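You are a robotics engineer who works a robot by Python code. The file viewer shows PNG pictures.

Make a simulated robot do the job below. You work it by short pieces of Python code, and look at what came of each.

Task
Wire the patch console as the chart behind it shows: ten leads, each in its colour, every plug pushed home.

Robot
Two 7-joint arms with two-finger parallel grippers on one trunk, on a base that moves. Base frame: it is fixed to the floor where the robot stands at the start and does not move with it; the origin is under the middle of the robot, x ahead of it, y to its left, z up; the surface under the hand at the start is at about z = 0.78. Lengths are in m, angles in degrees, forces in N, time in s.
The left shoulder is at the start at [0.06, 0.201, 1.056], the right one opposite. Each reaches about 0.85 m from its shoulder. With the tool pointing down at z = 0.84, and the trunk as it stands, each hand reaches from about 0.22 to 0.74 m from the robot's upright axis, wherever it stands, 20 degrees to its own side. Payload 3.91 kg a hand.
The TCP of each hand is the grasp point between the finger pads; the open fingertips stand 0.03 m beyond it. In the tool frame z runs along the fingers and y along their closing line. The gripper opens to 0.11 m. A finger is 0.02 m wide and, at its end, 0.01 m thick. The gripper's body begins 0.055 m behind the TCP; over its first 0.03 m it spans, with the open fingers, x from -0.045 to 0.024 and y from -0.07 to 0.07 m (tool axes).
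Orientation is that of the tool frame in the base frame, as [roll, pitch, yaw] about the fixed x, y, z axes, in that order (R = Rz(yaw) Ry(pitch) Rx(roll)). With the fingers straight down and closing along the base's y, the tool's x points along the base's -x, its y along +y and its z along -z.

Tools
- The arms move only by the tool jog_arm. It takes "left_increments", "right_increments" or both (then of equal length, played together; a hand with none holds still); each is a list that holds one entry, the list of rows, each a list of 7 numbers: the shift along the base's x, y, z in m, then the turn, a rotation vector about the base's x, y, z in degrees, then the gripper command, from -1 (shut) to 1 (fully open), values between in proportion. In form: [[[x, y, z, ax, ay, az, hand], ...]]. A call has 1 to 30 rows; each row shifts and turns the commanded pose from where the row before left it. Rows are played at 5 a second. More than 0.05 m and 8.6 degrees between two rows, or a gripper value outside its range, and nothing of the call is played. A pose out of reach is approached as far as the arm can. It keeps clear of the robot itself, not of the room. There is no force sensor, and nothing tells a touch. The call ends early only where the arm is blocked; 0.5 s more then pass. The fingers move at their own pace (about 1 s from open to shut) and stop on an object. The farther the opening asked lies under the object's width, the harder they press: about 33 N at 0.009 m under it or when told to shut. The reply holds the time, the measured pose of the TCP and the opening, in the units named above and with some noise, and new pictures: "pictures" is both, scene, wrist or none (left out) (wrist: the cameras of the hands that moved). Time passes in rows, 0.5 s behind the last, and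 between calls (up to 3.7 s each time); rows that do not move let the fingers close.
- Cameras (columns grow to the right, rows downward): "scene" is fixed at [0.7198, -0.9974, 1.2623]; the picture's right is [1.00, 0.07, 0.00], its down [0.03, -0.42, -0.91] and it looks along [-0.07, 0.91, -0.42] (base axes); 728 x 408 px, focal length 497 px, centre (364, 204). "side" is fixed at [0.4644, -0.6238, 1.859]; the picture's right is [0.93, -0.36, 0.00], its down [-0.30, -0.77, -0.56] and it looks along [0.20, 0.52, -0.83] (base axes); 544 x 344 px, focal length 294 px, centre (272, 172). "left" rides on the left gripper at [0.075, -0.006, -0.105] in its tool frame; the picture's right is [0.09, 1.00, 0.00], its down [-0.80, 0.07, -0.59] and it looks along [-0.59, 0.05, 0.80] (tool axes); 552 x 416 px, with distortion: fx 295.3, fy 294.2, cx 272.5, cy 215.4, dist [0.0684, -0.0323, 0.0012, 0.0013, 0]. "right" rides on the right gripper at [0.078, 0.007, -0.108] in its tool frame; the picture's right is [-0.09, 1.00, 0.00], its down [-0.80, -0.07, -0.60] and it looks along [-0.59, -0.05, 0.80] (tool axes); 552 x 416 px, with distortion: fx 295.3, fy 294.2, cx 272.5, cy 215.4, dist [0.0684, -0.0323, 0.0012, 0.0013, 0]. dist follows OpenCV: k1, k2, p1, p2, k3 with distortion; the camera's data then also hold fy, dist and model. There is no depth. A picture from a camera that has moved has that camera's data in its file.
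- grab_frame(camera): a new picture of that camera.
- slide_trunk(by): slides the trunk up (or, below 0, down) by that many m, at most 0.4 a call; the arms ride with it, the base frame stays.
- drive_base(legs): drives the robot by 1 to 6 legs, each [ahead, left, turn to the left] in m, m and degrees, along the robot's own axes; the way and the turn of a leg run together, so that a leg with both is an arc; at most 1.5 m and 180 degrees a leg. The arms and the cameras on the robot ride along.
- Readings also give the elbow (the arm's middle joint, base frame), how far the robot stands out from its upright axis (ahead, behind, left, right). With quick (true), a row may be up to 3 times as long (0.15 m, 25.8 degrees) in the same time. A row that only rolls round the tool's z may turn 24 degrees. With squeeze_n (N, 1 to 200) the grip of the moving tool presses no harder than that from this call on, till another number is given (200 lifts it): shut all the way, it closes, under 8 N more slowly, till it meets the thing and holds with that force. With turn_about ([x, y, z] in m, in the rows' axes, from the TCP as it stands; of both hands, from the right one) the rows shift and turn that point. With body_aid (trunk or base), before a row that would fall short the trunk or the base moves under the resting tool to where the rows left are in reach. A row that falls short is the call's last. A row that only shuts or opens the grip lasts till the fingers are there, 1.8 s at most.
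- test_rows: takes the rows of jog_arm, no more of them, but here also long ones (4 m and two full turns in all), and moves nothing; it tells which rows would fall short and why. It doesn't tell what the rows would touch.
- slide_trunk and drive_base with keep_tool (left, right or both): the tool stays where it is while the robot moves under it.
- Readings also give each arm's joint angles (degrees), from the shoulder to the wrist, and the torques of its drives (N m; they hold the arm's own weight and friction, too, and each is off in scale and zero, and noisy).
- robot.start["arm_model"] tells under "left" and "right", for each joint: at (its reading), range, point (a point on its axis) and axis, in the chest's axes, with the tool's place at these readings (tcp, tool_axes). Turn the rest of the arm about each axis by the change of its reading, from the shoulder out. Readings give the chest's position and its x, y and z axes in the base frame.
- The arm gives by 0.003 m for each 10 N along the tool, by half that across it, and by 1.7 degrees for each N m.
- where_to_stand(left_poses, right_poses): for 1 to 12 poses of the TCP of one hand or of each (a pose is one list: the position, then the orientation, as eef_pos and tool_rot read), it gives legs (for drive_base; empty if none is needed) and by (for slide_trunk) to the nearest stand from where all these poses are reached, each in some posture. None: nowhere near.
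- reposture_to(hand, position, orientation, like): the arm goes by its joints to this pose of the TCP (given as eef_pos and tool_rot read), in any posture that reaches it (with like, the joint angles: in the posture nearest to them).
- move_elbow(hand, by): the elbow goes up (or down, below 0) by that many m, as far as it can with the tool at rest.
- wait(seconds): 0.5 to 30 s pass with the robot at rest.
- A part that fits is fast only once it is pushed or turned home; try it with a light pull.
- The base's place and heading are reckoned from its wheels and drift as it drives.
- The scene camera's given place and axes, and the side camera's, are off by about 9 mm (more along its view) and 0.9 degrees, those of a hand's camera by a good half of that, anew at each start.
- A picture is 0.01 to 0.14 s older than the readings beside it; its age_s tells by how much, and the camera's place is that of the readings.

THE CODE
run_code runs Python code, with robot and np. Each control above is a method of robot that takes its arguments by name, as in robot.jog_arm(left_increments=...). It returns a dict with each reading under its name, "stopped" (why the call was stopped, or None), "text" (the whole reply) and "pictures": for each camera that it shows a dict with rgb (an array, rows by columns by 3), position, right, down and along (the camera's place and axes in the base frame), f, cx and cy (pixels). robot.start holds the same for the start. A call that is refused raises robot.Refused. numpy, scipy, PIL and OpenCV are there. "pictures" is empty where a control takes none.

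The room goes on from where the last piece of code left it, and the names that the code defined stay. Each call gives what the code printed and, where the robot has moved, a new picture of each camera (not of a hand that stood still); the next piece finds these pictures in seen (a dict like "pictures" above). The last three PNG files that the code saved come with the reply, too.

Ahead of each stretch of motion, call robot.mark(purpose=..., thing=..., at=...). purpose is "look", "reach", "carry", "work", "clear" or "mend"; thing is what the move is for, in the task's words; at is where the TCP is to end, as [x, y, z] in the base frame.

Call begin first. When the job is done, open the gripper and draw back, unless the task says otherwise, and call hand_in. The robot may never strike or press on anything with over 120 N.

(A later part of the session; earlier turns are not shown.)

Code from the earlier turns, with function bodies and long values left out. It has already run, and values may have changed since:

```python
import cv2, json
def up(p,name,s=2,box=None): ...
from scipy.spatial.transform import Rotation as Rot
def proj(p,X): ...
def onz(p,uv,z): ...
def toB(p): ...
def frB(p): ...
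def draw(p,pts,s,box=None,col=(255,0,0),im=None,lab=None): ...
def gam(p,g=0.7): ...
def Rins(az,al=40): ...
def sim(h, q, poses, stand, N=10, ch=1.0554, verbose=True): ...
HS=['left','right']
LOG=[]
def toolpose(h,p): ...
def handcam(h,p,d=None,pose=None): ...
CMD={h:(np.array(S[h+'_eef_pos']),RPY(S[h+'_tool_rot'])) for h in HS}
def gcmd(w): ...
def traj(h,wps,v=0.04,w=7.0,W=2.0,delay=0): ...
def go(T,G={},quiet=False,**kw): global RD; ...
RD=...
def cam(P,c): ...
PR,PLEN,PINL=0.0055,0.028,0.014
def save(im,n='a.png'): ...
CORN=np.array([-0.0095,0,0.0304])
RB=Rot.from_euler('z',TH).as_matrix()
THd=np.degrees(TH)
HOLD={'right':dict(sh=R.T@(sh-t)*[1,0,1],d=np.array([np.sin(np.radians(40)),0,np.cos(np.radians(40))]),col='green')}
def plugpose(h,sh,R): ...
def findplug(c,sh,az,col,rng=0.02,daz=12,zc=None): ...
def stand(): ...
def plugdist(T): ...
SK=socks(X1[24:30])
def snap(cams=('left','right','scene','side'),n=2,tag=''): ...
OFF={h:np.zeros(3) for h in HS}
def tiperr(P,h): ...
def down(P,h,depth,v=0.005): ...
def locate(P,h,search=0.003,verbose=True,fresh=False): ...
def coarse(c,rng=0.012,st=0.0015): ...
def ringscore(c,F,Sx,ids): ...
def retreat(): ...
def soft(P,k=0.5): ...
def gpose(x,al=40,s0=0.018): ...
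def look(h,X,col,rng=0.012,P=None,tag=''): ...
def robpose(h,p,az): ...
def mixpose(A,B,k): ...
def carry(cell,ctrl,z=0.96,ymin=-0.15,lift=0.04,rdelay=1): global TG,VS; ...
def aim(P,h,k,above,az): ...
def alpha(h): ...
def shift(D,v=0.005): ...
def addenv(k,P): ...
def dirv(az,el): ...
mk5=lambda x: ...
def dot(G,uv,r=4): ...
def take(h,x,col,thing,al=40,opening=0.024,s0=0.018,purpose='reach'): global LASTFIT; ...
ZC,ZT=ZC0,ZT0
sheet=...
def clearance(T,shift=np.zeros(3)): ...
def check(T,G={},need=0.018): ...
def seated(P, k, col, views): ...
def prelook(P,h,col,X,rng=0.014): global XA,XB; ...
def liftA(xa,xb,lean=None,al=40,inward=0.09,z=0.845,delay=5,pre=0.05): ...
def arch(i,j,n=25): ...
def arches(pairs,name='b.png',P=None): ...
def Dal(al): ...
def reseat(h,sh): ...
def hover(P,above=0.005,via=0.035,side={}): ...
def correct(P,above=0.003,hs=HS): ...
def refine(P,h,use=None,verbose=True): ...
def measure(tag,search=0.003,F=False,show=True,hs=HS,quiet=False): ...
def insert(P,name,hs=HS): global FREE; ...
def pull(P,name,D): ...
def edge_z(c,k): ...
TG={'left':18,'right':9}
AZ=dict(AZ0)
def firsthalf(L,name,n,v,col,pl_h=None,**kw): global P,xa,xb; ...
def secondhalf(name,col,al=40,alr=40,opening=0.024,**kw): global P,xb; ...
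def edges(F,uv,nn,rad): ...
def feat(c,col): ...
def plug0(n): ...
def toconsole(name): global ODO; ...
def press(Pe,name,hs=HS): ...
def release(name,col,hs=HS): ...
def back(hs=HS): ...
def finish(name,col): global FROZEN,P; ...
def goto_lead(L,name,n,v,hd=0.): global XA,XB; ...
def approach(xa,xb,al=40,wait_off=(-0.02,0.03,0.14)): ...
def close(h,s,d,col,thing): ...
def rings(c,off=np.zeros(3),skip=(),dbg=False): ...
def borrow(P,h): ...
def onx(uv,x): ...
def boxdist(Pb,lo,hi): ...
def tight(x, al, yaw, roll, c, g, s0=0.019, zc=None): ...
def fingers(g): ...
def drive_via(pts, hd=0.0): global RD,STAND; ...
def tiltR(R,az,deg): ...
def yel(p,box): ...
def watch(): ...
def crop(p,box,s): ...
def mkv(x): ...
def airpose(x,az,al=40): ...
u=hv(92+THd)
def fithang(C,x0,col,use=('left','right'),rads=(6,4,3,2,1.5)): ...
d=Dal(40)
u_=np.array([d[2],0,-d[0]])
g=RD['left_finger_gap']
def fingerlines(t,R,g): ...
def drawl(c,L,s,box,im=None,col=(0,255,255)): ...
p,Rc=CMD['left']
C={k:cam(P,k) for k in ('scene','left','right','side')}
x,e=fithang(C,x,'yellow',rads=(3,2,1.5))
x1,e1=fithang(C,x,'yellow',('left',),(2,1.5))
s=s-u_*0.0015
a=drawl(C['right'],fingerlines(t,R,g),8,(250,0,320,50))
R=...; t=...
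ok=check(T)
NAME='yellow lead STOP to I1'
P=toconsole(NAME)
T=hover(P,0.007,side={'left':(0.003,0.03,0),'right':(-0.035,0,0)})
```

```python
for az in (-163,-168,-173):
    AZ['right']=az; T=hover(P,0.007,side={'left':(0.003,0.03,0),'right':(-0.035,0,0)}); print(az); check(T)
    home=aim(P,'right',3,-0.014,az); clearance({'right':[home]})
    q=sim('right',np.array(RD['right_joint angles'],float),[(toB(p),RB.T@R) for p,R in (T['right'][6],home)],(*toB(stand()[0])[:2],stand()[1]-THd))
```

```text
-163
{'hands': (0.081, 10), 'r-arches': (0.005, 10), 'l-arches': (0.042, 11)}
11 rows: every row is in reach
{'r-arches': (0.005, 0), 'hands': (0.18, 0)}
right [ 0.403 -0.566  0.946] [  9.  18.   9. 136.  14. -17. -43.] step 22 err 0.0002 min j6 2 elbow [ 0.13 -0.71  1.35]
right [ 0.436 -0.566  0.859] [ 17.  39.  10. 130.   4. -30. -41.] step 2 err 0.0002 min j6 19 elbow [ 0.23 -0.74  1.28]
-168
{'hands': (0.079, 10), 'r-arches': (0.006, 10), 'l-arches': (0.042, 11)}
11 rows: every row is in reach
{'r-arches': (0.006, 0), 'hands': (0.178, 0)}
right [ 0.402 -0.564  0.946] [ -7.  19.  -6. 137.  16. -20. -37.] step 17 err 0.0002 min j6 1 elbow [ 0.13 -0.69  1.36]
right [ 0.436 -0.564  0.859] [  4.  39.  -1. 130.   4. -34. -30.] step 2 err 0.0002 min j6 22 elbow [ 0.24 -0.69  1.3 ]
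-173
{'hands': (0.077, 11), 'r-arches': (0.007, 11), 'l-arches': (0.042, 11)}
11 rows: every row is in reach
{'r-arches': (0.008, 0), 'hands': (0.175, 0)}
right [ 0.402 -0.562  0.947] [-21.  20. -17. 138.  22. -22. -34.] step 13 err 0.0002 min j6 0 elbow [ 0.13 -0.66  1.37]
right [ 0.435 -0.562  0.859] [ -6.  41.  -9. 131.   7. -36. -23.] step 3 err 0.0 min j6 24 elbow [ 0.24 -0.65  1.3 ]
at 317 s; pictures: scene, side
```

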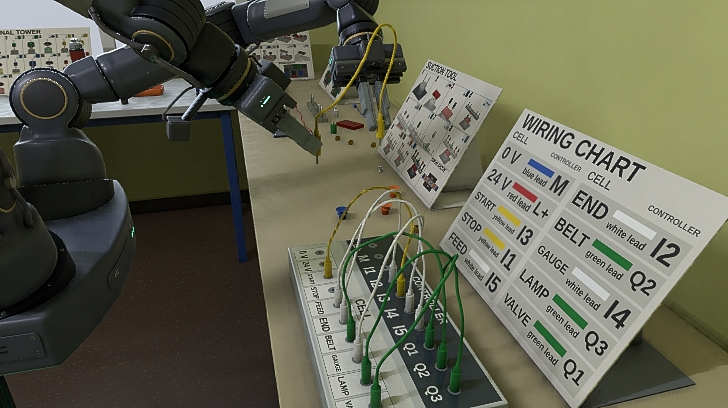

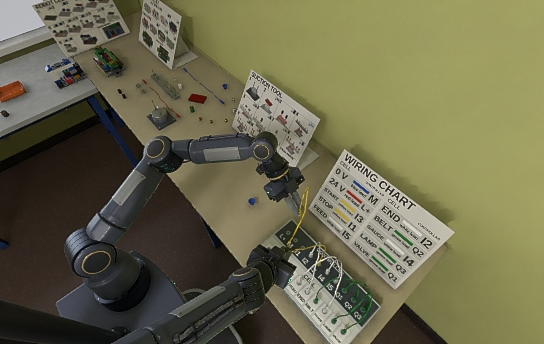

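```python
print([(p['tag'][:20],np.round(p['rd']['right_joint angles']).tolist()) for p in LOG if p['tag'].startswith(('at console first yel','at console third wh','home first yel','home third wh'))])
AZ['right']=-167
def lower(P,side,z=0.055):
    T={}
    for h in HS:
        s=frB(side[h]); z0=tiperr(P,h)[2]*1e-3; w=[]
        if z0>0.16: C=aim(P,h,TG[h],z0-0.025,AZ[h]); w.append((C[0]+s,C[1],0.025))
        C=aim(P,h,TG[h],z,AZ[h]); w.append((C[0]+s*0.8,C[1],0.025)); T[h]=traj(h,w)
    return T
T=lower(P,{'left':(0.003,0.025,0),'right':(-0.035,0,0)}); assert check(T,need=0.012)
robot.mark(purpose='carry',thing=NAME,at=list(map(float,aim(P,'left',TG['left'],0.007,AZ['left'])[0])))
go(T)
P=snap(('left','right','scene'),tag='Y2 6cm',n=3)
for h in HS: locate(P,h,0.007,fresh=True)
for h in HS: refine(P,h); print(h,tiperr(P,h).round(1))
sheet(P,s=4)
```

```text
[('at console first yel', [-67.0, 32.0, -52.0, 123.0, 61.0, 5.0, -57.0]), ('home first yellow le', [-11.0, 45.0, 2.0, 127.0, 23.0, -34.0, -37.0]), ('at console third whi', [-85.0, 25.0, -89.0, 119.0, 40.0, 26.0, -50.0]), ('home third white lea', [23.0, 39.0, 20.0, 127.0, 23.0, -25.0, -61.0])]
{'hands': (0.1, 0), 'r-arches': (0.03, 9)}
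9 rows: every row is in reach
t 319.7 9 rows
left err mm [-0.5  1.8 -0.4] deg [-0.  -0.1 -0.5] gap 0.0101 q [ 10.  78.  65.  64. -53.  57. -46.]
right err mm [-0.7 -0.6 -0. ] deg [-0.2 -0.  -0.1] gap 0.0107 q [ -6.  22.  -8. 136.   8. -22. -31.]
left [3, 11, 12, 2, 4, 13] rms px 0.04 shift mm [-1.5 -3.1  1.3] deg [ 0.2  -0.05 -0.44] sd [0.2 0.2 0.3]
right [0, 1, 3, 10, 11, 12, 2, 4, 5, 6, 7] rms px 0.05 shift mm [ 0.7 -1.1 -1.2] deg [-0.25 -0.02 -0.88] sd [0.2 0.1 0.1]
left seat mm [ 8.9 -0.1 39.5] change [ 0.7 -0.1 -0.2] tilt [-0.3 -0.2] pts [34, 0] rms 0.13
left [ 1.7 19.6 55.4]
right seat mm [ 6.6  0.2 40. ] change [ 0.1  0.2 -0.3] tilt [ 1.  -0.2] pts [26, 34] rms 0.17
right [-28.3  -3.7  56. ]
at 320 s; pictures: scene, right, left, side, a.png
```

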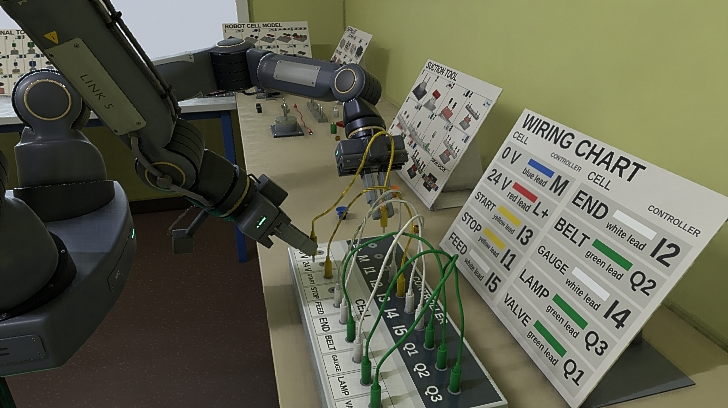

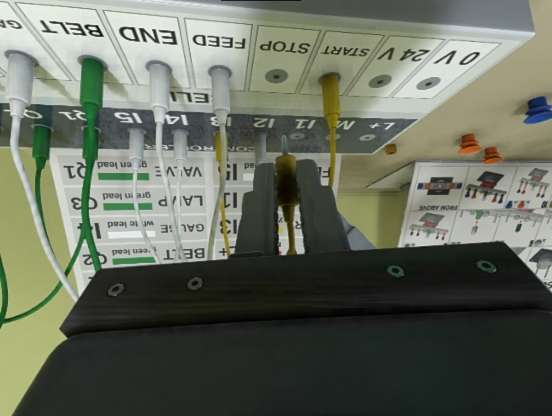

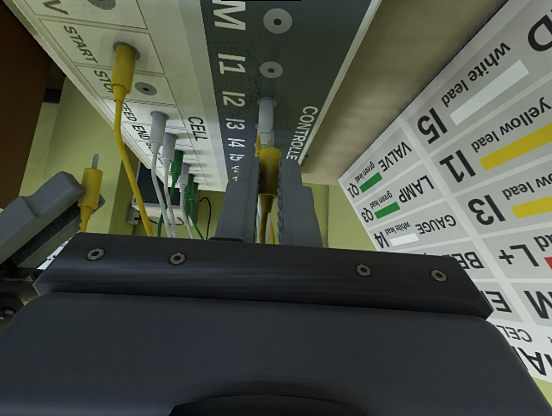

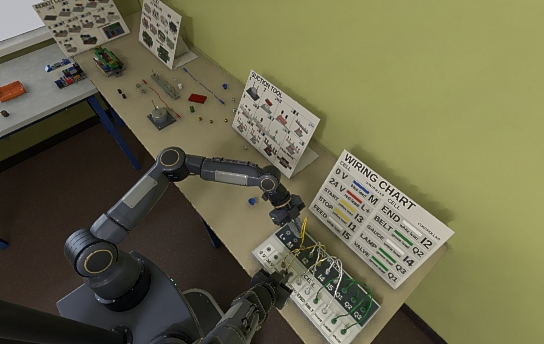

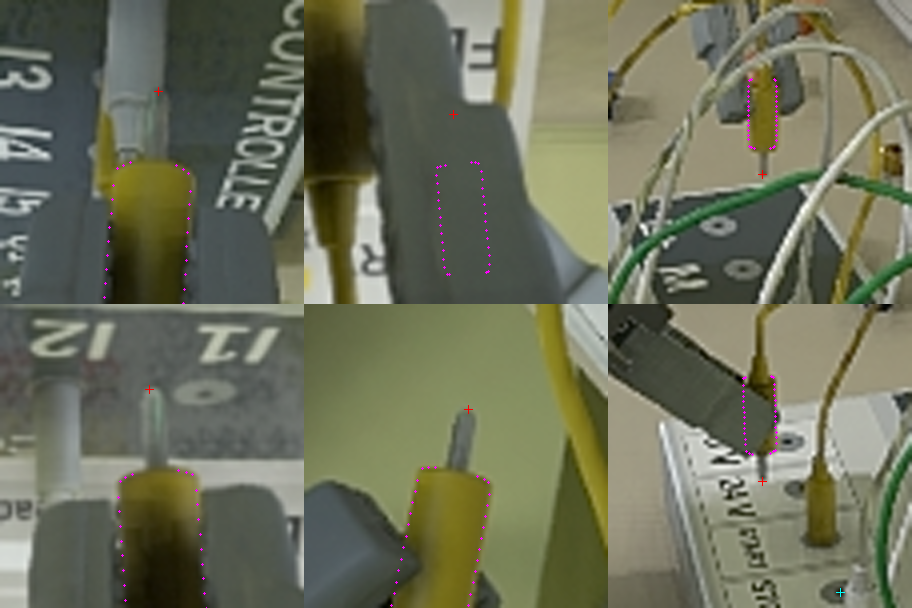

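```python
for az in (-160,-167,-174,-180,-185):
    p,R=aim(P,'right',3,0.007,az); t0,R0=P['true_right']; pose=(t0+p-CMD['right'][0],R@CMD['right'][1].T@R0)
    c=handcam('right',P['right'],pose=pose); print(az,proj(c,[SK[12],SK[12]+[0,0,.007],SK[12]+[0,0,.021],SK[12]+[0,0,.048],SK[2]+[0,0,0.027]]).round(0).tolist())
    clearance({'right':[aim(P,'right',3,-0.014,az)]})
up(gam(P['right']),'b.png',5,(200,90,380,260))
```

```text
-160 [[289.0, 172.0], [290.0, 179.0], [291.0, 194.0], [293.0, 223.0], [346.0, 169.0]]
{'r-arches': (0.007, 0), 'hands': (0.113, 0)}
-167 [[303.0, 170.0], [304.0, 178.0], [305.0, 193.0], [307.0, 222.0], [350.0, 167.0]]
{'r-arches': (0.008, 0), 'hands': (0.11, 0)}
-174 [[317.0, 168.0], [317.0, 176.0], [319.0, 191.0], [321.0, 221.0], [353.0, 165.0]]
{'r-arches': (0.011, 0), 'hands': (0.106, 0)}
-180 [[329.0, 166.0], [329.0, 174.0], [331.0, 189.0], [334.0, 219.0], [354.0, 162.0]]
{'r-arches': (0.012, 0), 'hands': (0.104, 0)}
-185 [[339.0, 164.0], [339.0, 172.0], [341.0, 187.0], [344.0, 218.0], [356.0, 161.0]]
{'r-arches': (0.011, 0), 'hands': (0.102, 0)}
at 320 s; pictures: b.png
```

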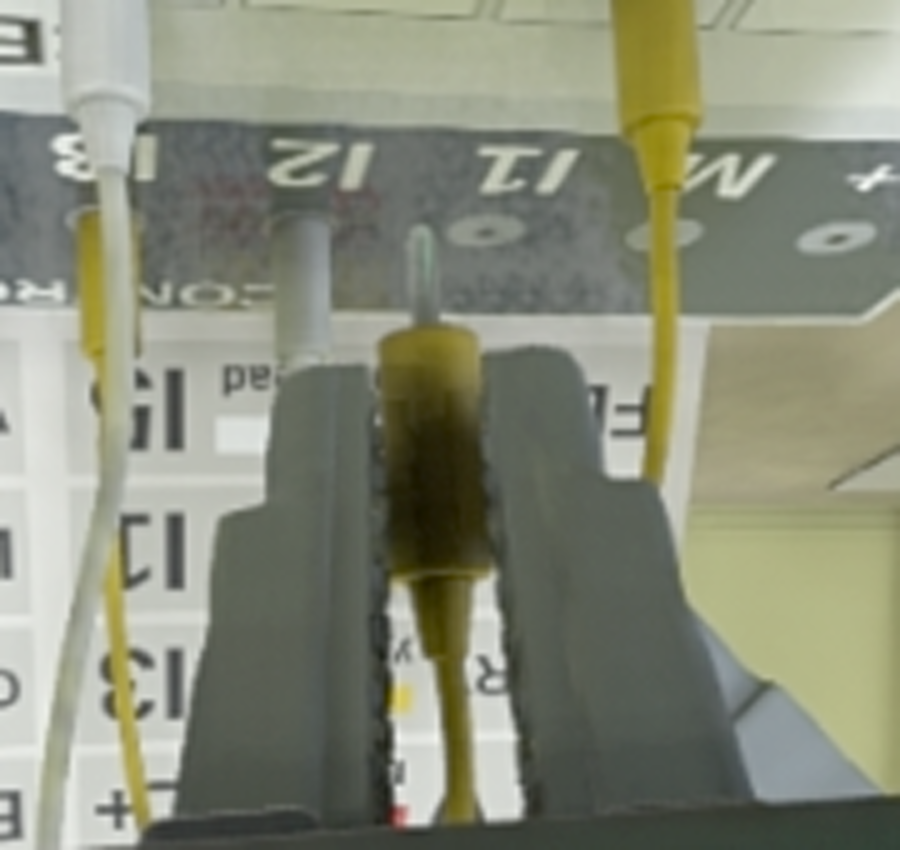

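```python
AZ['right']=-184
T={}
for h in HS:
    A_=aim(P,h,TG[h],0.02,AZ[h]); B_=aim(P,h,TG[h],0.006,AZ[h])
    s=frB((-0.006,0,0)) if h=='right' else frB((0,0.003,0))
    T[h]=traj(h,[(A_[0]+s,A_[1],0.02),B_+(0.008,)],w=5)
assert check(T,need=0.006)
go(T)
P=measure('Y2 hover',0.004)
```

```text
{'r-arches': (0.008, 8), 'hands': (0.072, 8), 'l-arches': (0.041, 6)}
8 rows: every row is in reach
t 321.6 8 rows
left err mm [-0.8  1.7  0.6] deg [-0.2 -0.3 -0.1] gap 0.0101 q [  9.  84.  63.  63. -57.  54. -46.]
right err mm [-0.3  0.6 -0.6] deg [-0.1 -0.1  0.1] gap 0.0107 q [-13.  40.  -9. 132.  26. -40. -24.]
left [1, 3, 11, 12, 2] rms px 0.08 shift mm [-1.8 -3.6  0.4] deg [ 0.15 -0.05 -0.46] sd [0.1 0.1 0.1]
right [0, 1, 3, 10, 11, 12, 2, 4, 5, 6, 7] rms px 0.16 shift mm [ 0.1 -0.7 -0.8] deg [-0.13  0.19 -0.86] sd [0.1 0.1 0.1]
left seat mm [ 8.7 -0.1 40.1] change [-0.2  0.   0.5] tilt [-0.1 -0.1] pts [34, 4] rms 0.13
    Y2 hover left 5 rings, tip err [ 0.2 -0.5  6. ] tilt deg [ 0.  -0.3]
right seat mm [ 6.7  0.2 40.1] change [0.1 0.  0.1] tilt [ 1.6 -0.3] pts [25, 34] rms 0.18
    Y2 hover right 11 rings, tip err [0.2 0.1 5.2] tilt deg [-1.3  0.4]
at 322 s; pictures: scene, right, left, side, a.png
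```

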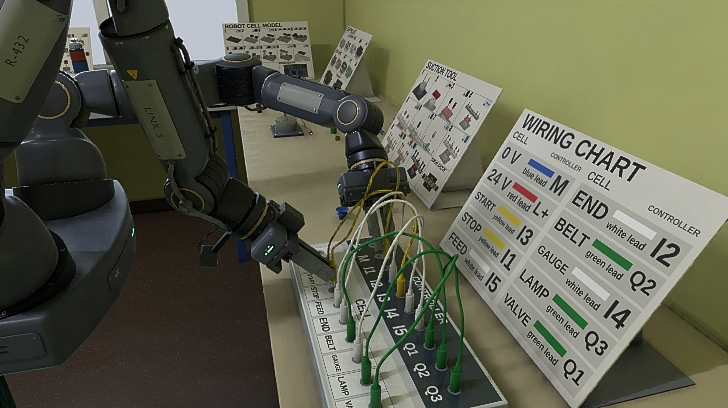

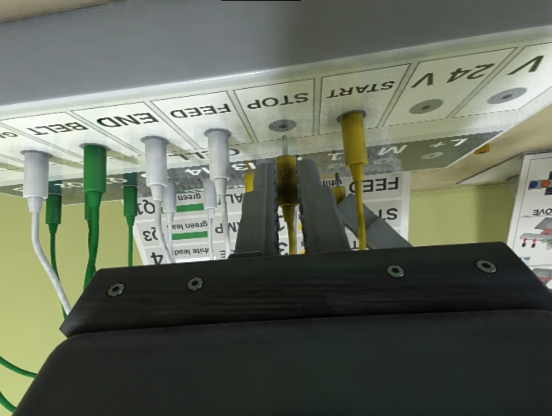

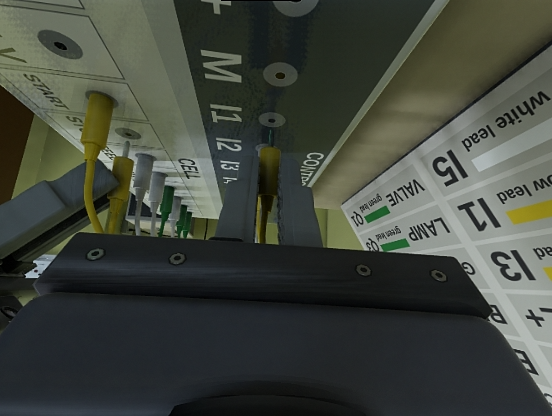

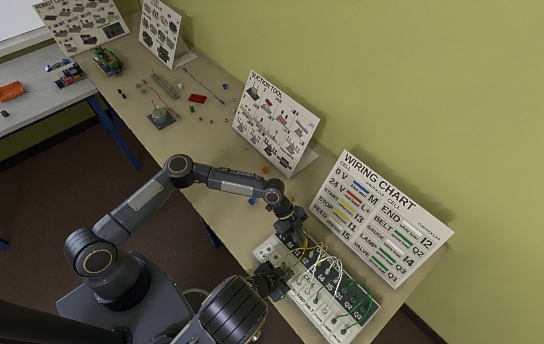

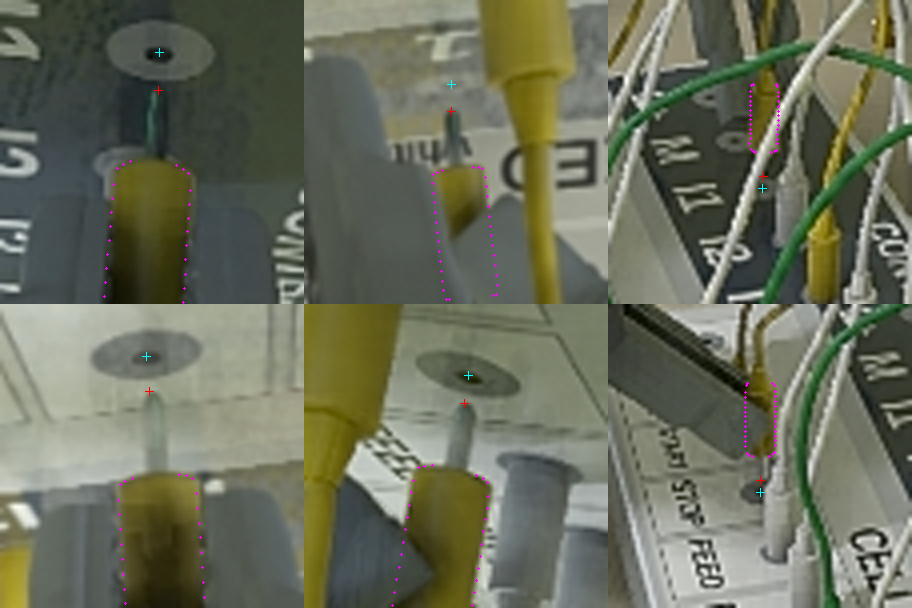

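```python
P=insert(P,NAME)
```

```text
entered  left 6 rings, tip err [-0.  -0.1 -3.7] tilt deg [ 0.2 -0.3] F [-0.3  0.6 -2.3]
    entered  right 9 rings, tip err [-0.2 -0.3 -4.6] tilt deg [-1.4  0.6] F [ 3.3 -0.4 -3.4]
    home yel left 6 rings, tip err [  0.   -0.3 -13.8] tilt deg [ 0.3 -0.2] F [  0.7  -1.3 -17.3]
    home yel right 5 rings, tip err [ -0.1  -0.  -13.9] tilt deg [-1.2  0.4] F [  0.2   1.6 -15.1]
    pull yel left 6 rings, tip err [ -0.1   0.2 -14. ] tilt deg [0. 1.] F [-1.2  0.9  0.8]
    pull yel right 6 rings, tip err [ -0.3   0.1 -13.8] tilt deg [-2.2  0.6] F [-3.2 -0.3  6.1]
at 325 s; pictures: scene, right, left, side, a.png
```

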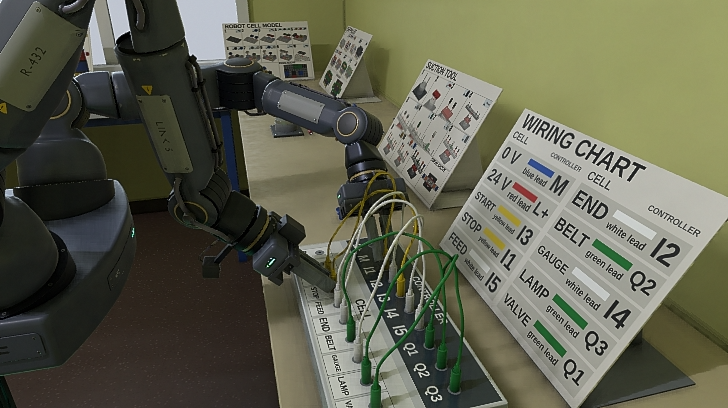

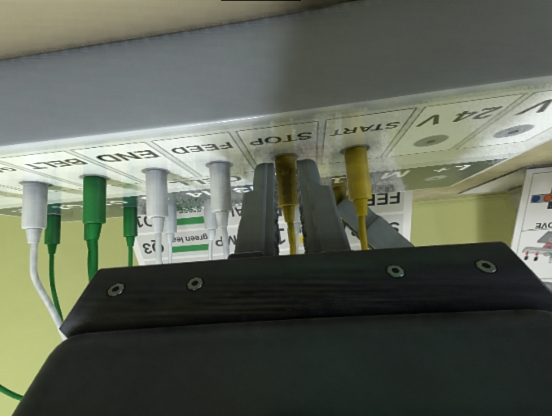

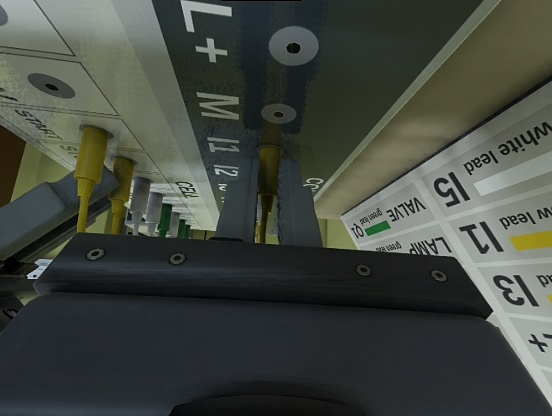

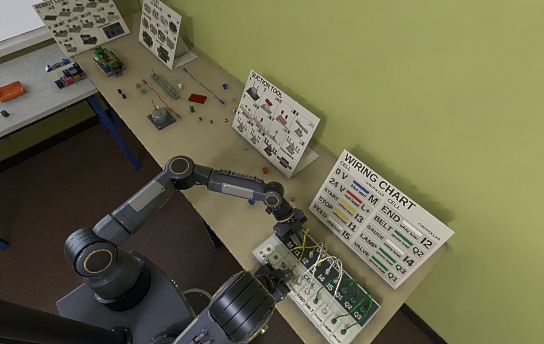

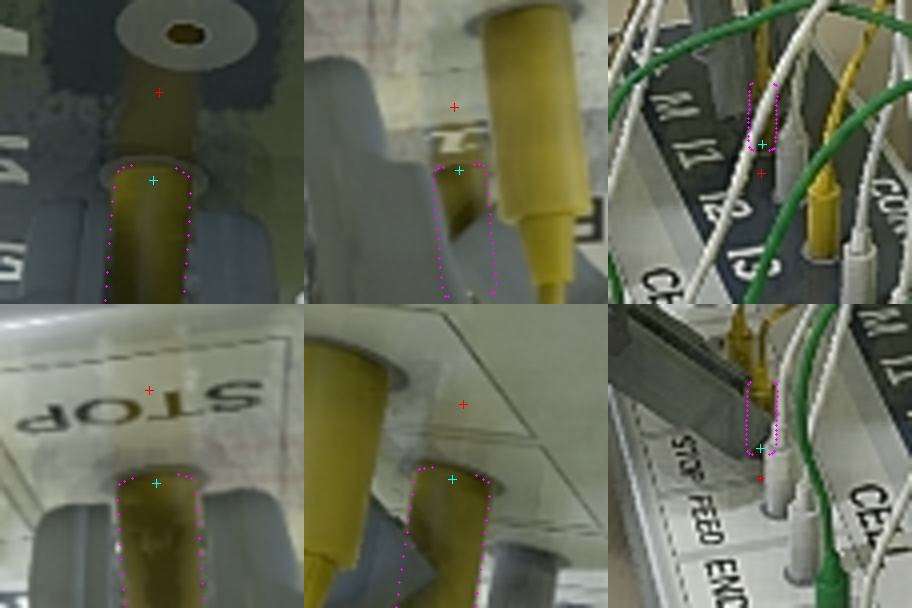

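```python
finish(NAME,'yellow'); print(toB(stand()[0]),{h:toB(CMD[h][0]) for h in HS})
up(gam(P['scene']),'c.png',3,(270,120,510,408))
```

```text
relaxed F [array([-0.5,  0.1, -3. ]), array([-1.2, -1.7, -1.4])]
seated gap mm [np.float64(0.3), np.float64(0.4)]
t 329.1 8 rows
left err mm [-2.7  0.5  0.5] deg [-0.1  0.  -0.3] gap 0.0263 q [ 25.  73.  69.  73. -51.  62. -51.]
right err mm [ 0.9 -1.  -2.3] deg [0.1 0.4 0.2] gap 0.0256 q [-23.  22. -10. 146.  39. -38. -32.]
after [[np.float64(0.0), np.float64(0.3)], [np.float64(1.0), np.float64(0.3)]]
[-0.0332 -0.3857  0.    ] {'left': array([ 0.5484, -0.3663,  0.9389]), 'right': array([ 0.359 , -0.5501,  0.9362])}
at 329 s; pictures: scene, right, left, side, b.png, c.png
```

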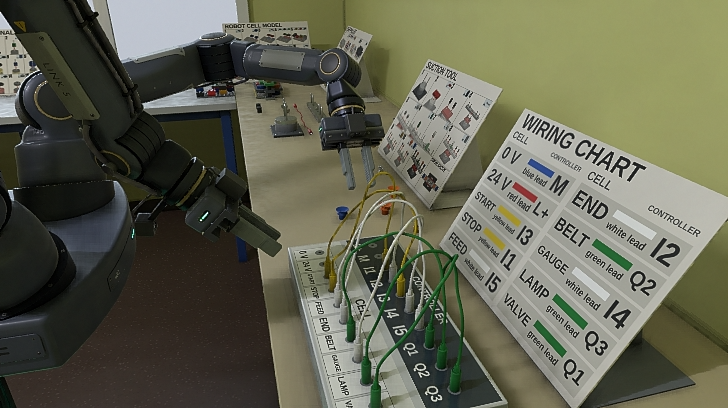

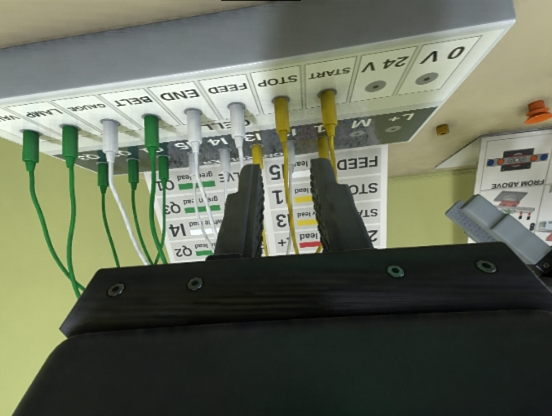

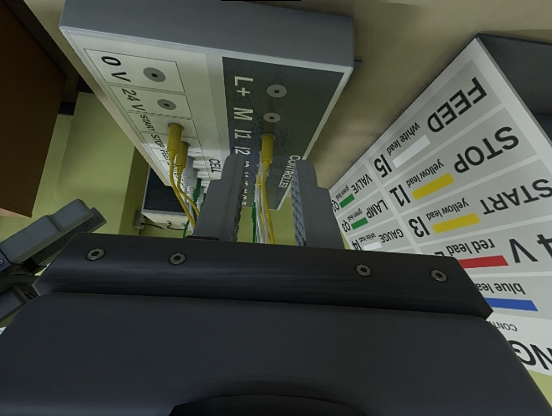

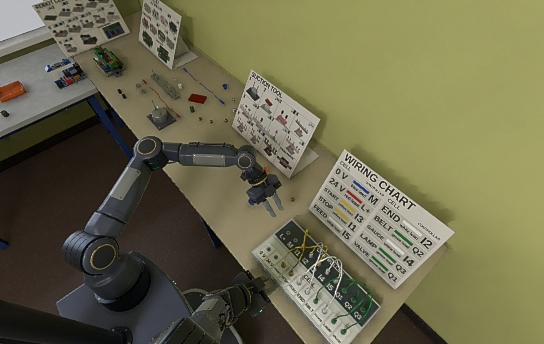

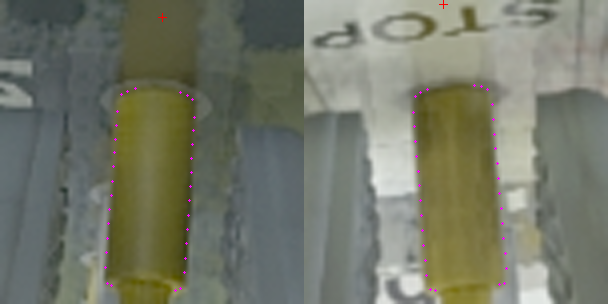

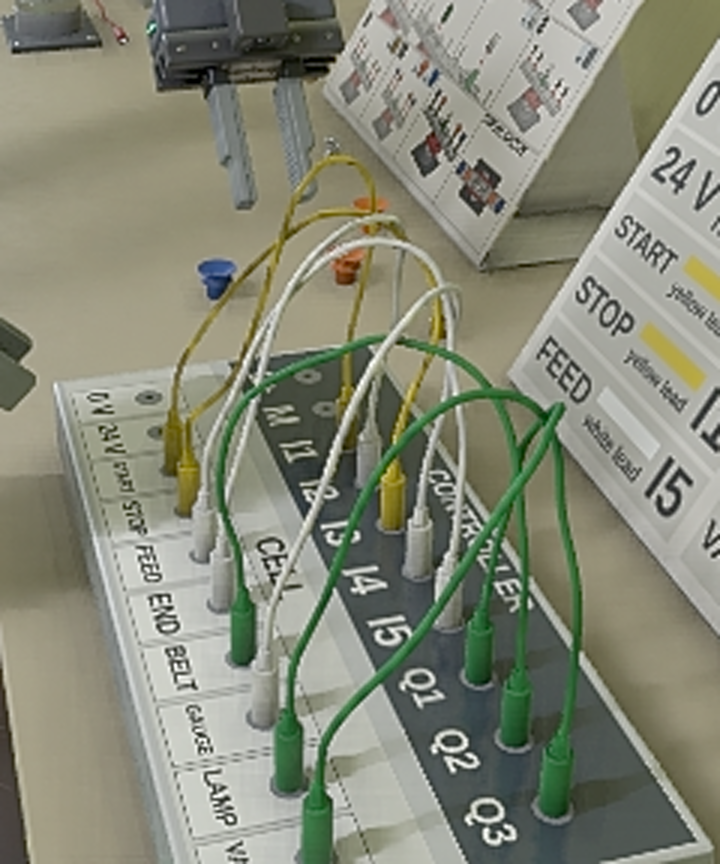

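```python
ODO=(OFF['left']+OFF['right'])/2*[1,1,0]; print(toB(ODO))
seen_=set()
for p in LOG:
    k=tuple(np.round(p['rd'].get('robot x, y, heading',[0,0,0]),2))
    if k not in seen_: seen_.add(k); print(p['tag'][:26],toB([k[0],k[1],0])[:2].round(3),round(k[2]-THd,1))
print(RD['stands out'],RD['chest position'],RD['trunk travel left (down, up)'])
for n in ('Ba','Bb','Ra','Rb'): x=plug0(n); print(n,toB(np.r_[x[:2],0])[:2],x[2]-THd)
print({h:[ (j['range']) for j in robot.start['arm_model'][h]['joints']] if 'joints' in robot.start['arm_model'][h] else robot.start['arm_model'][h] for h in HS})
```

```text
[ 0.0006 -0.0027  0.    ]
start [0. 0.] -19.4
at console G1 [-0.02  -0.597] -0.7
at G2 [-0.033  0.086] 0.4
at console second green le [-0.036 -0.613] 0.4
at G3 [-0.051  0.336] 0.6
at console third green lea [-0.046 -0.641] 0.2
pull Q2 b [-0.046 -0.641] 0.1
at W1 [-0.026 -0.012] 0.2
at console first white lea [-0.029 -0.531] 0.9
at W2 [0.012 0.123] 0.1
at console second white le [-0.041 -0.537] -0.1
at Y1 [-0.068  0.109] 0.9
at console first yellow le [-0.03  -0.445] 0.7
at W3 [0.022 0.183] 0.6
at console third white lea [-0.037 -0.464] 0.0
hover W3 [-0.037 -0.464] -0.1
at Y2 [ 0.066 -0.204] 0.2
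at console yellow lead STO [-0.029 -0.382] 0.0
[0.641, 0.287, 0.438, 0.326] [0.0939, -0.3735, 1.0532] [-0.5, 0.09]
Ba [0.8064 0.3348] -89.84971069881522
Bb [0.8054 0.7283] 90.15028930118478
Ra [0.5798 0.3987] -89.8491444722687
Rb [0.5788 0.7869] 90.15085552773127
{'left': {'at': [4.78, -12.05, -0.86, 106.91, -20.26, 83.5, -3.6], 'range': [[-129.0, 129.0], [-84.0, 118.0], [-147.0, 147.0], [2.0, 152.0], [-164.0, 164.0], [-115.0, 115.0], [-172.0, 172.0]], 'point': [[0.0589, 0.1455, -0.1508], [0.0587, 0.2006, 0.0004], [0.0375, 0.2329, 0.0942], [-0.012, 0.3082, 0.313], [0.087, 0.3144, 0.3018], [0.2974, 0.3277, 0.2781], [0.2975, 0.3277, 0.2081]], 'axis': [[-0.0012, 0.3422, 0.9396], [-0.0829, 0.9364, -0.3411], [0.2091, -0.3183, -0.9246], [-0.0975, 0.934, -0.3436], [-0.9918, -0.0624, 0.1117], [-0.0627, 0.998, 0.0006], [-0.0015, -0.0007, 1.0]], 'slides': [False, False, False, False, False, False, False], 'tcp': [0.2977, 0.3278, 0.0731], 'tool_axes': [[-1.0, 0.0, -0.0015], [0.0, 1.0, 0.0007], [0.0015, 0.0007, -1.0]]}, 'right': {'at': [-37.36, 34.94, -6.82, 87.52, -14.09, 69.0, 37.78], 'range': [[-129.0, 129.0], [-84.0, 118.0], [-147.0, 147.0], [2.0, 152.0], [-164.0, 164.0], [-115.0, 115.0], [-172.0, 172.0]], 'point': [[0.0589, -0.1469, -0.151], [0.0587, -0.2022, 0.0001], [0.1047, -0.1977, 0.0904], [0.2121, -0.1871, 0.3009], [0.2859, -0.13, 0.2653], [0.4426, -0.0086, 0.1895], [0.4427, -0.0086, 0.1195]], 'axis': [[0.0012, 0.3436, -0.9391], [-0.6072, 0.7464, 0.2723], [0.454, 0.0447, 0.8899], [-0.5255, 0.82, 0.2269], [0.7385, 0.572, -0.357], [-0.6125, 0.7905, -0.0004], [0.0015, 0.0006, -1.0]], 'slides': [False, False, False, False, False, False, False], 'tcp': [0.4429, -0.0085, -0.0155], 'tool_axes': [[-1.0, 0.0002, -0.0015], [0.0002, 1.0, 0.0006], [0.0015, 0.0006, -1.0]]}}
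at 329 s; pictures: none, as the robot has not moved
```

```python
def B_(pose): return (toB(pose[0]),RB.T@pose[1])
XB=plug0('Bb'); XA=plug0('Ba')
g=gpose(XB); HOLD['left']=dict(sh=np.array([0.0055,0,0.0403]),d=Dal(40),col='blue',al=40)
def hangpose(h,sh,az,tilt,taz=None):
    return plugpose(h,frB(sh),tiltR(Rins(az+THd,alpha(h)),az+180 if taz is None else taz,tilt))
top=hangpose('left',(0.765,0.40,1.12),135,25)
mid=plugpose('left',frB((0.795,0.62,0.96)),mixpose(g,top,0.42)[1])
catch=hangpose('left',(0.63,0.39,1.19),110,30)
for st in [(0.135,0.42,0),(0.125,0.42,-6)]:
    print(st)
    rel=toB(CMD['left'][0]-stand()[0]); Rs=Rot.from_euler('z',st[2],degrees=True).as_matrix()
    q=sim('left',np.array(RD['left_joint angles'],float),[B_((g[0]+[0,0,0.05],g[1])),B_(g),B_(mid),B_(top),B_(catch)],st,N=14)
print(clearance({'left':[g,(g[0]+[0,0,0.05],g[1]),mid,top,catch]}))
```

```text
(0.135, 0.42, 0)
left [0.805 0.693 0.859] [  1.  83.  24.  34. -92.  93. -62.] step 4 err 0.0 min j6 66 elbow [0.53 0.64 1.09]
left [0.805 0.693 0.809] [  2.  90.  23.  30. -93.  90. -61.] step 0 err 0.0 min j6 90 elbow [0.53 0.63 1.05]
left [0.798 0.599 0.995] [ -5.  72.  38.  28. -77. 103. -52.] step 2 err 0.0 min j6 91 elbow [0.51 0.63 1.16]
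left [0.761 0.404 1.16 ] [-17.  63.  54.  24. -61.  99. -13.] step 3 err 0.0 min j6 99 elbow [0.48 0.59 1.23]
left [0.629 0.391 1.231] [-14.  49.  62.  45. -52. 109. -18.] step 3 err 0.0002 min j6 99 elbow [0.44 0.64 1.29]
(0.125, 0.42, -6)
left [0.805 0.693 0.859] [  9.  78.  24.  41. -92.  93. -59.] step 4 err 0.0 min j6 66 elbow [0.54 0.65 1.1 ]
left [0.805 0.693 0.809] [  9.  84.  23.  37. -93.  90. -58.] step 0 err 0.0 min j6 90 elbow [0.54 0.64 1.07]
left [0.798 0.599 0.995] [  4.  67.  39.  35. -76. 102. -48.] step 2 err 0.0 min j6 91 elbow [0.52 0.64 1.18]
left [0.761 0.404 1.16 ] [ -8.  57.  54.  32. -59.  97.  -9.] step 3 err 0.0 min j6 97 elbow [0.49 0.61 1.24]
left [0.629 0.391 1.231] [ -7.  45.  63.  50. -51. 108. -17.] step 2 err 0.0002 min j6 98 elbow [0.45 0.64 1.29]
{'l-chart3': (0.046, 1), 'l-bench': (0.036, 0), 'l-small': (0.036, 0), 'hands': (0.926, 4)}
0.036
at 329 s; pictures: none, as the robot has not moved
```

```python
robot.mark(purpose='reach',thing='far plug of the blue lead',at=list(map(float,g[0])))
drive_via([(0.04,0.315),(0.135,0.415)])
P=snap(tag='at B',n=2); soft(P,0.8)
XB=plug0('Bb'); XA=plug0('Ba')
c=cam(P,'left'); save(draw(gam(c),proj(c,[np.r_[XA[:2],ZC],np.r_[XB[:2],ZC]]),2),'a.png')
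c=cam(P,'right'); save(draw(gam(c),proj(c,[np.r_[XA[:2],ZC],np.r_[XB[:2],ZC]]),2),'b.png')
```

```text
legs [[0.073, 0.703, 0.0], [0.095, 0.1, 0.0]] stopped None at [0.1319 0.4107 0.    ] 0.13
left err mm [ 5.5 -1.   0.4] deg [-0.1 -0.1 -0.1] gap 0.0263 q [ 25.  73.  69.  73. -51.  62. -51.]
right err mm [ 4.8 -1.7 -1.9] deg [-0.1 -0.2  0. ] gap 0.0256 q [-23.  22. -10. 146.  39. -38. -32.]
at 334 s; pictures: scene, right, left, side, a.png, b.png
```

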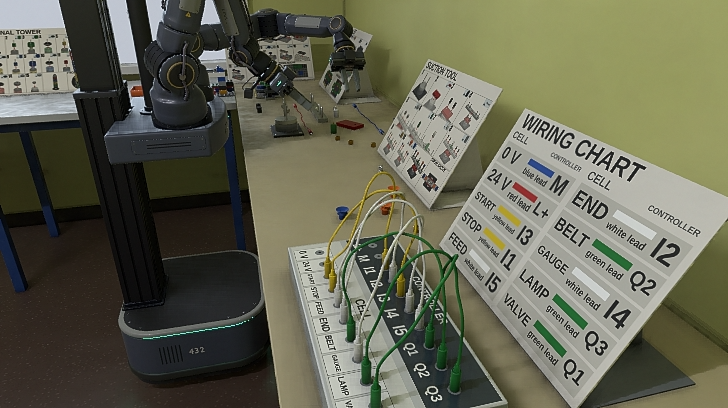

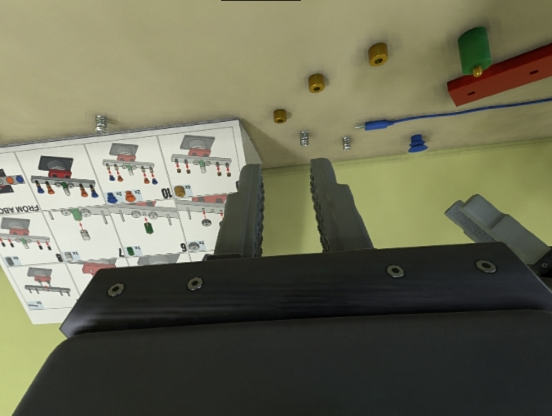

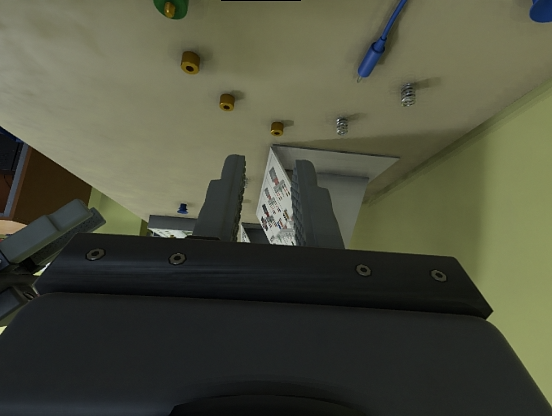

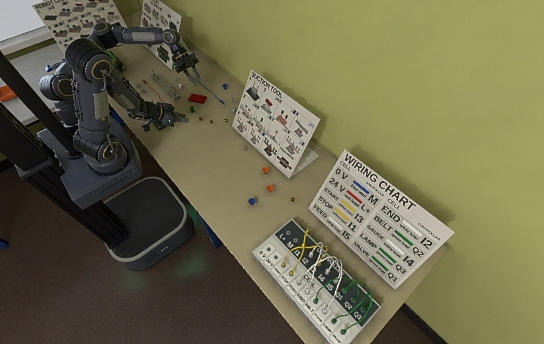

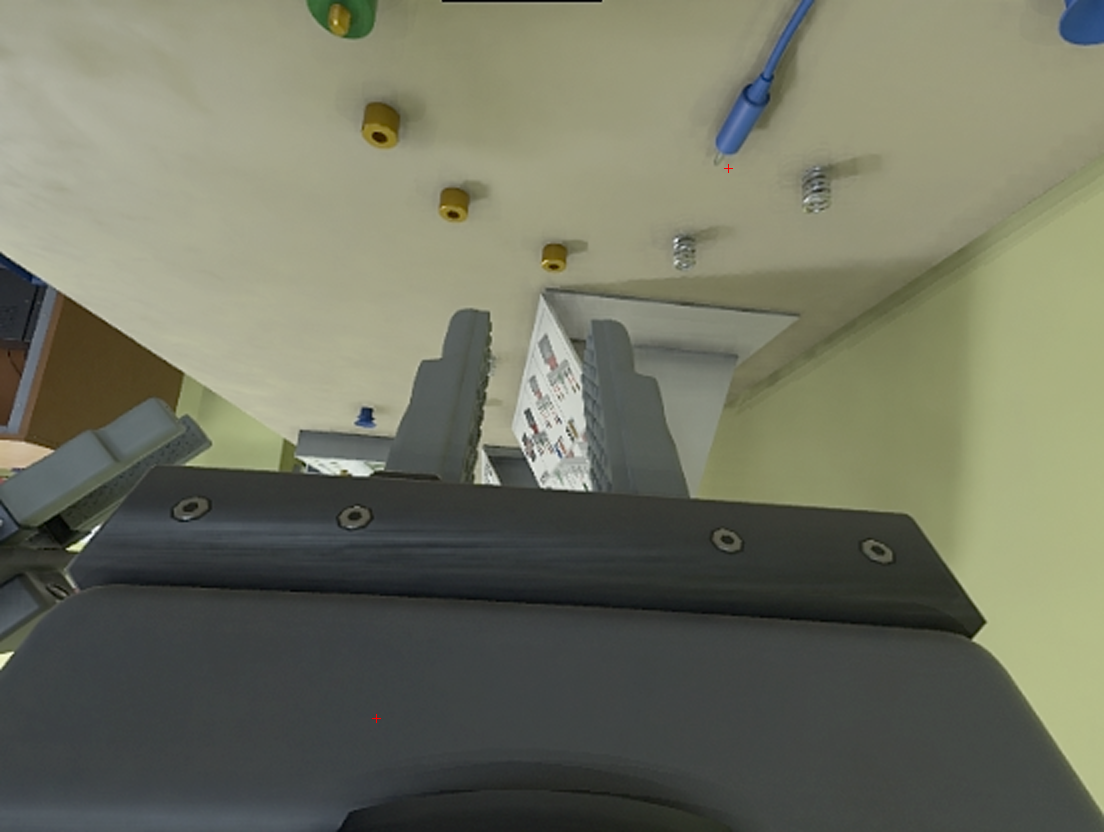

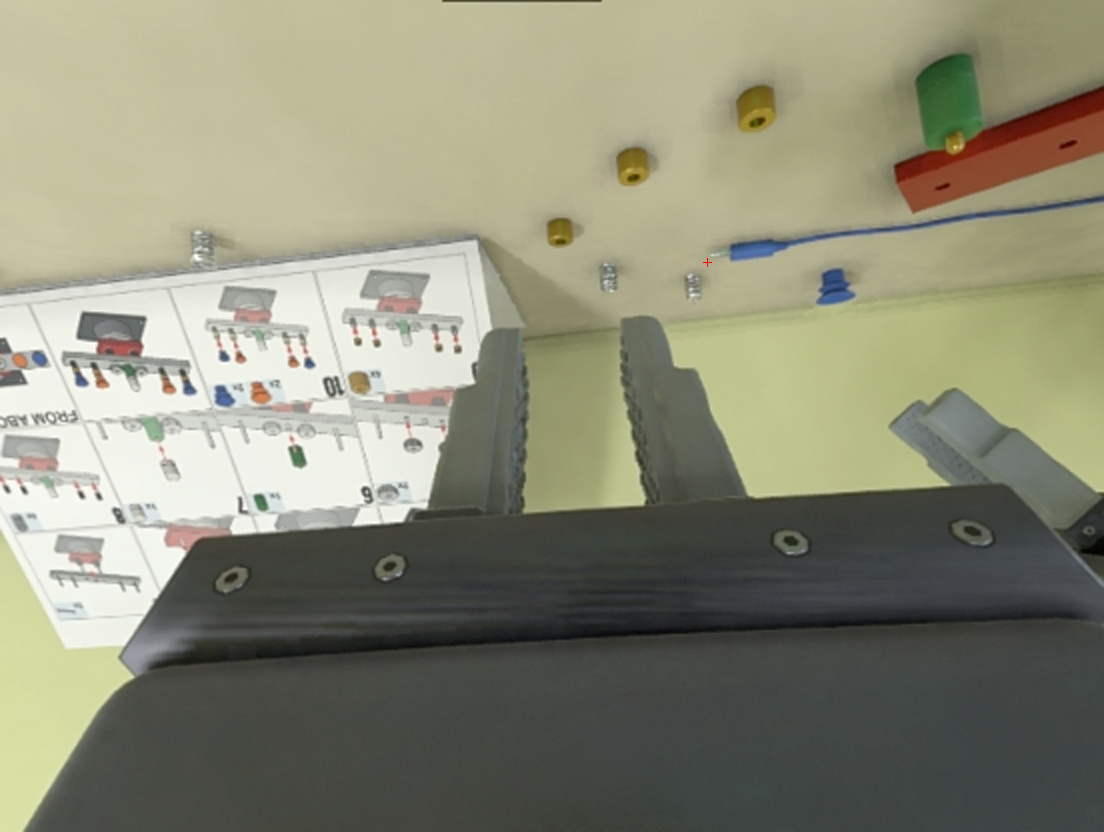

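```python
xa,e=findplug(cam(P,'left'),XA,XA[2],'blue',0.025,8); d=xa[:2]-XA[:2]; print(toB(np.r_[d,0])*1e3,xa[2]-THd,xa[3:],e)
cs=[cam(P,'left'),cam(P,'right')]
for nm,uv,z in [('nut',(380/2-.25,126/2-.25),0.787),('spring',(815/2,190/2),0.79)]: print(nm,toB(onz(cs[0],np.array(uv),z)+ODO))
print(toB(onz(cs[1],np.array((756/2,108/2)),0.787)+ODO),toB(onz(cs[1],np.array((756/2,249/2)),ZC)+ODO))
XB[:2]+=d
g=gpose(XB); pre=(g[0]+[0,0,0.06],g[1]); M=mixpose(CMD['left'],pre,0.5); M=(M[0]+[0,0,0.02],M[1])
T={'left':traj('left',[M,pre],w=7.5,v=0.03)}
print(toB(pre[0])); check(T); clearance(T,shift=np.r_[-d,0]+ODO)
```

```text
[-7.4061 15.4421  0.    ] -90.16841767450407 [0.0054 0.0259] 0.11476764904731768
nut [0.6465 0.328  0.787 ]
spring [0.852  0.3277 0.79  ]
[0.6417 0.3267 0.787 ] [0.796  0.3633 0.7873]
[0.798  0.7086 0.869 ]
{'hands': (0.195, 0), 'l-chart3': (0.03, 14)}
14 rows: every row is in reach
{'hands': (0.195, 0), 'l-chart3': (0.048, 14)}
at 334 s; pictures: scene, side
```

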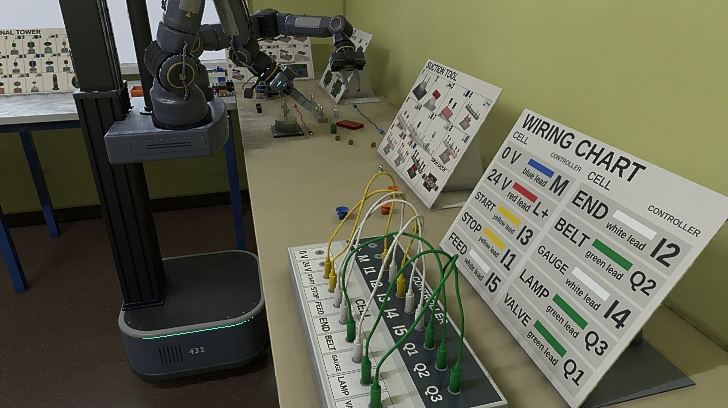

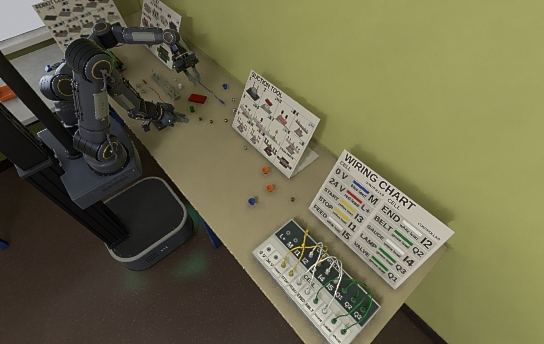

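```python
ODO_con=ODO.copy(); ODO=ODO-np.r_[d,0]
robot.mark(purpose='reach',thing='far plug of the blue lead',at=list(map(float,g[0])))
go(T,{'left':gcmd(0.026)})
P,xb,e,im=look('left',XB,'blue',0.018,tag='pre Bb'); soft(P); save([im]); print(xb[2]-THd)
```

```text
t 337.4 14 rows
left err mm [ 1.7 -0.4  1.6] deg [-0.2  0.2 -0.1] gap 0.0263 q [  3.  79.  23.  40. -91.  92. -62.]
right err mm [ 2.6 -1.8 -0.9] deg [-0.  -0.1 -0.2] gap 0.0256 q [-23.  22. -10. 146.  38. -38. -32.]
left plug [  0.5011   0.9696 110.2011   0.0056   0.0267] rms 0.06 moved mm [-2.4  3.4]
90.73469089726348
at 337 s; pictures: scene, left, side, a.png
```

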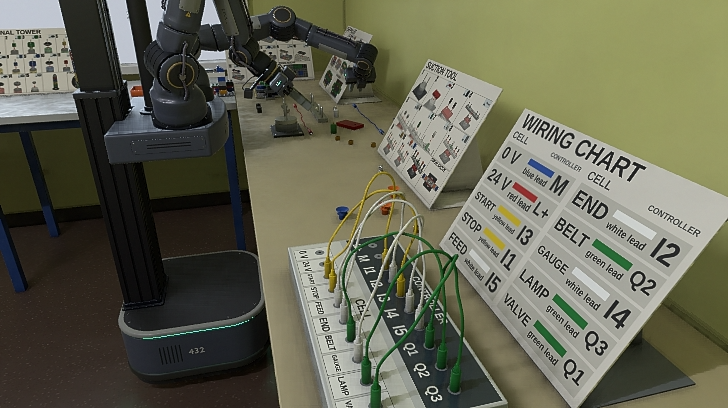

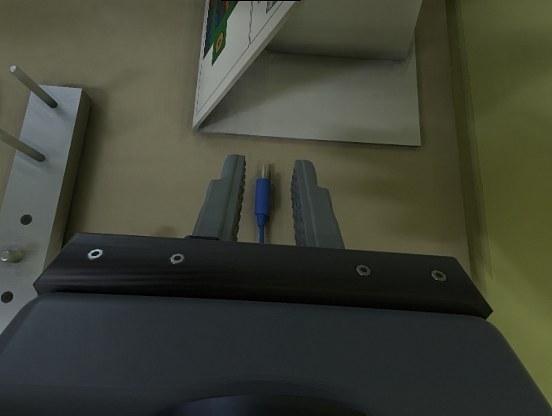

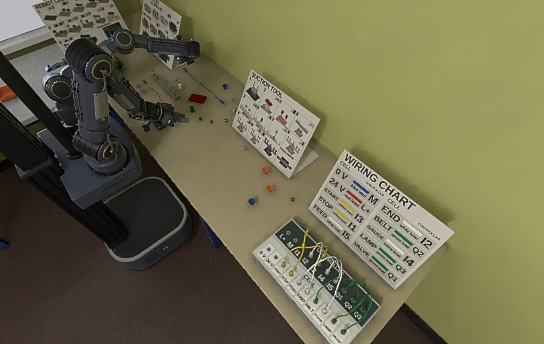

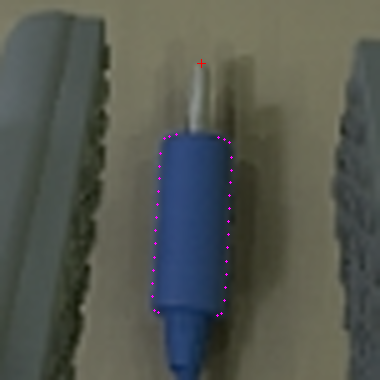

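```python
im=take('left',xb,'blue','far plug of the blue lead'); save([im]); print(HOLD['left'])
```

```text
left before closing: ahead of corner 17.4, above corner 4.1, side 0.7 mm, daz -0.2, size 5.8 x 27.1, rms 0.09
gap 0.0107
left seat mm [ 4.8  0.1 41.1] change [-0.1  0.1 -0. ] tilt [0.3 0.5] pts [34] rms 0.18
{'sh': array([0.0048, 0.0001, 0.0411]), 'd': array([ 0.6467, -0.0061,  0.7627]), 'col': 'blue', 'sh0': array([0.0049, 0.    , 0.0411]), 'd0': array([0.6428, 0.    , 0.766 ]), 'al': 40}
at 340 s; pictures: scene, left, side, a.png
```

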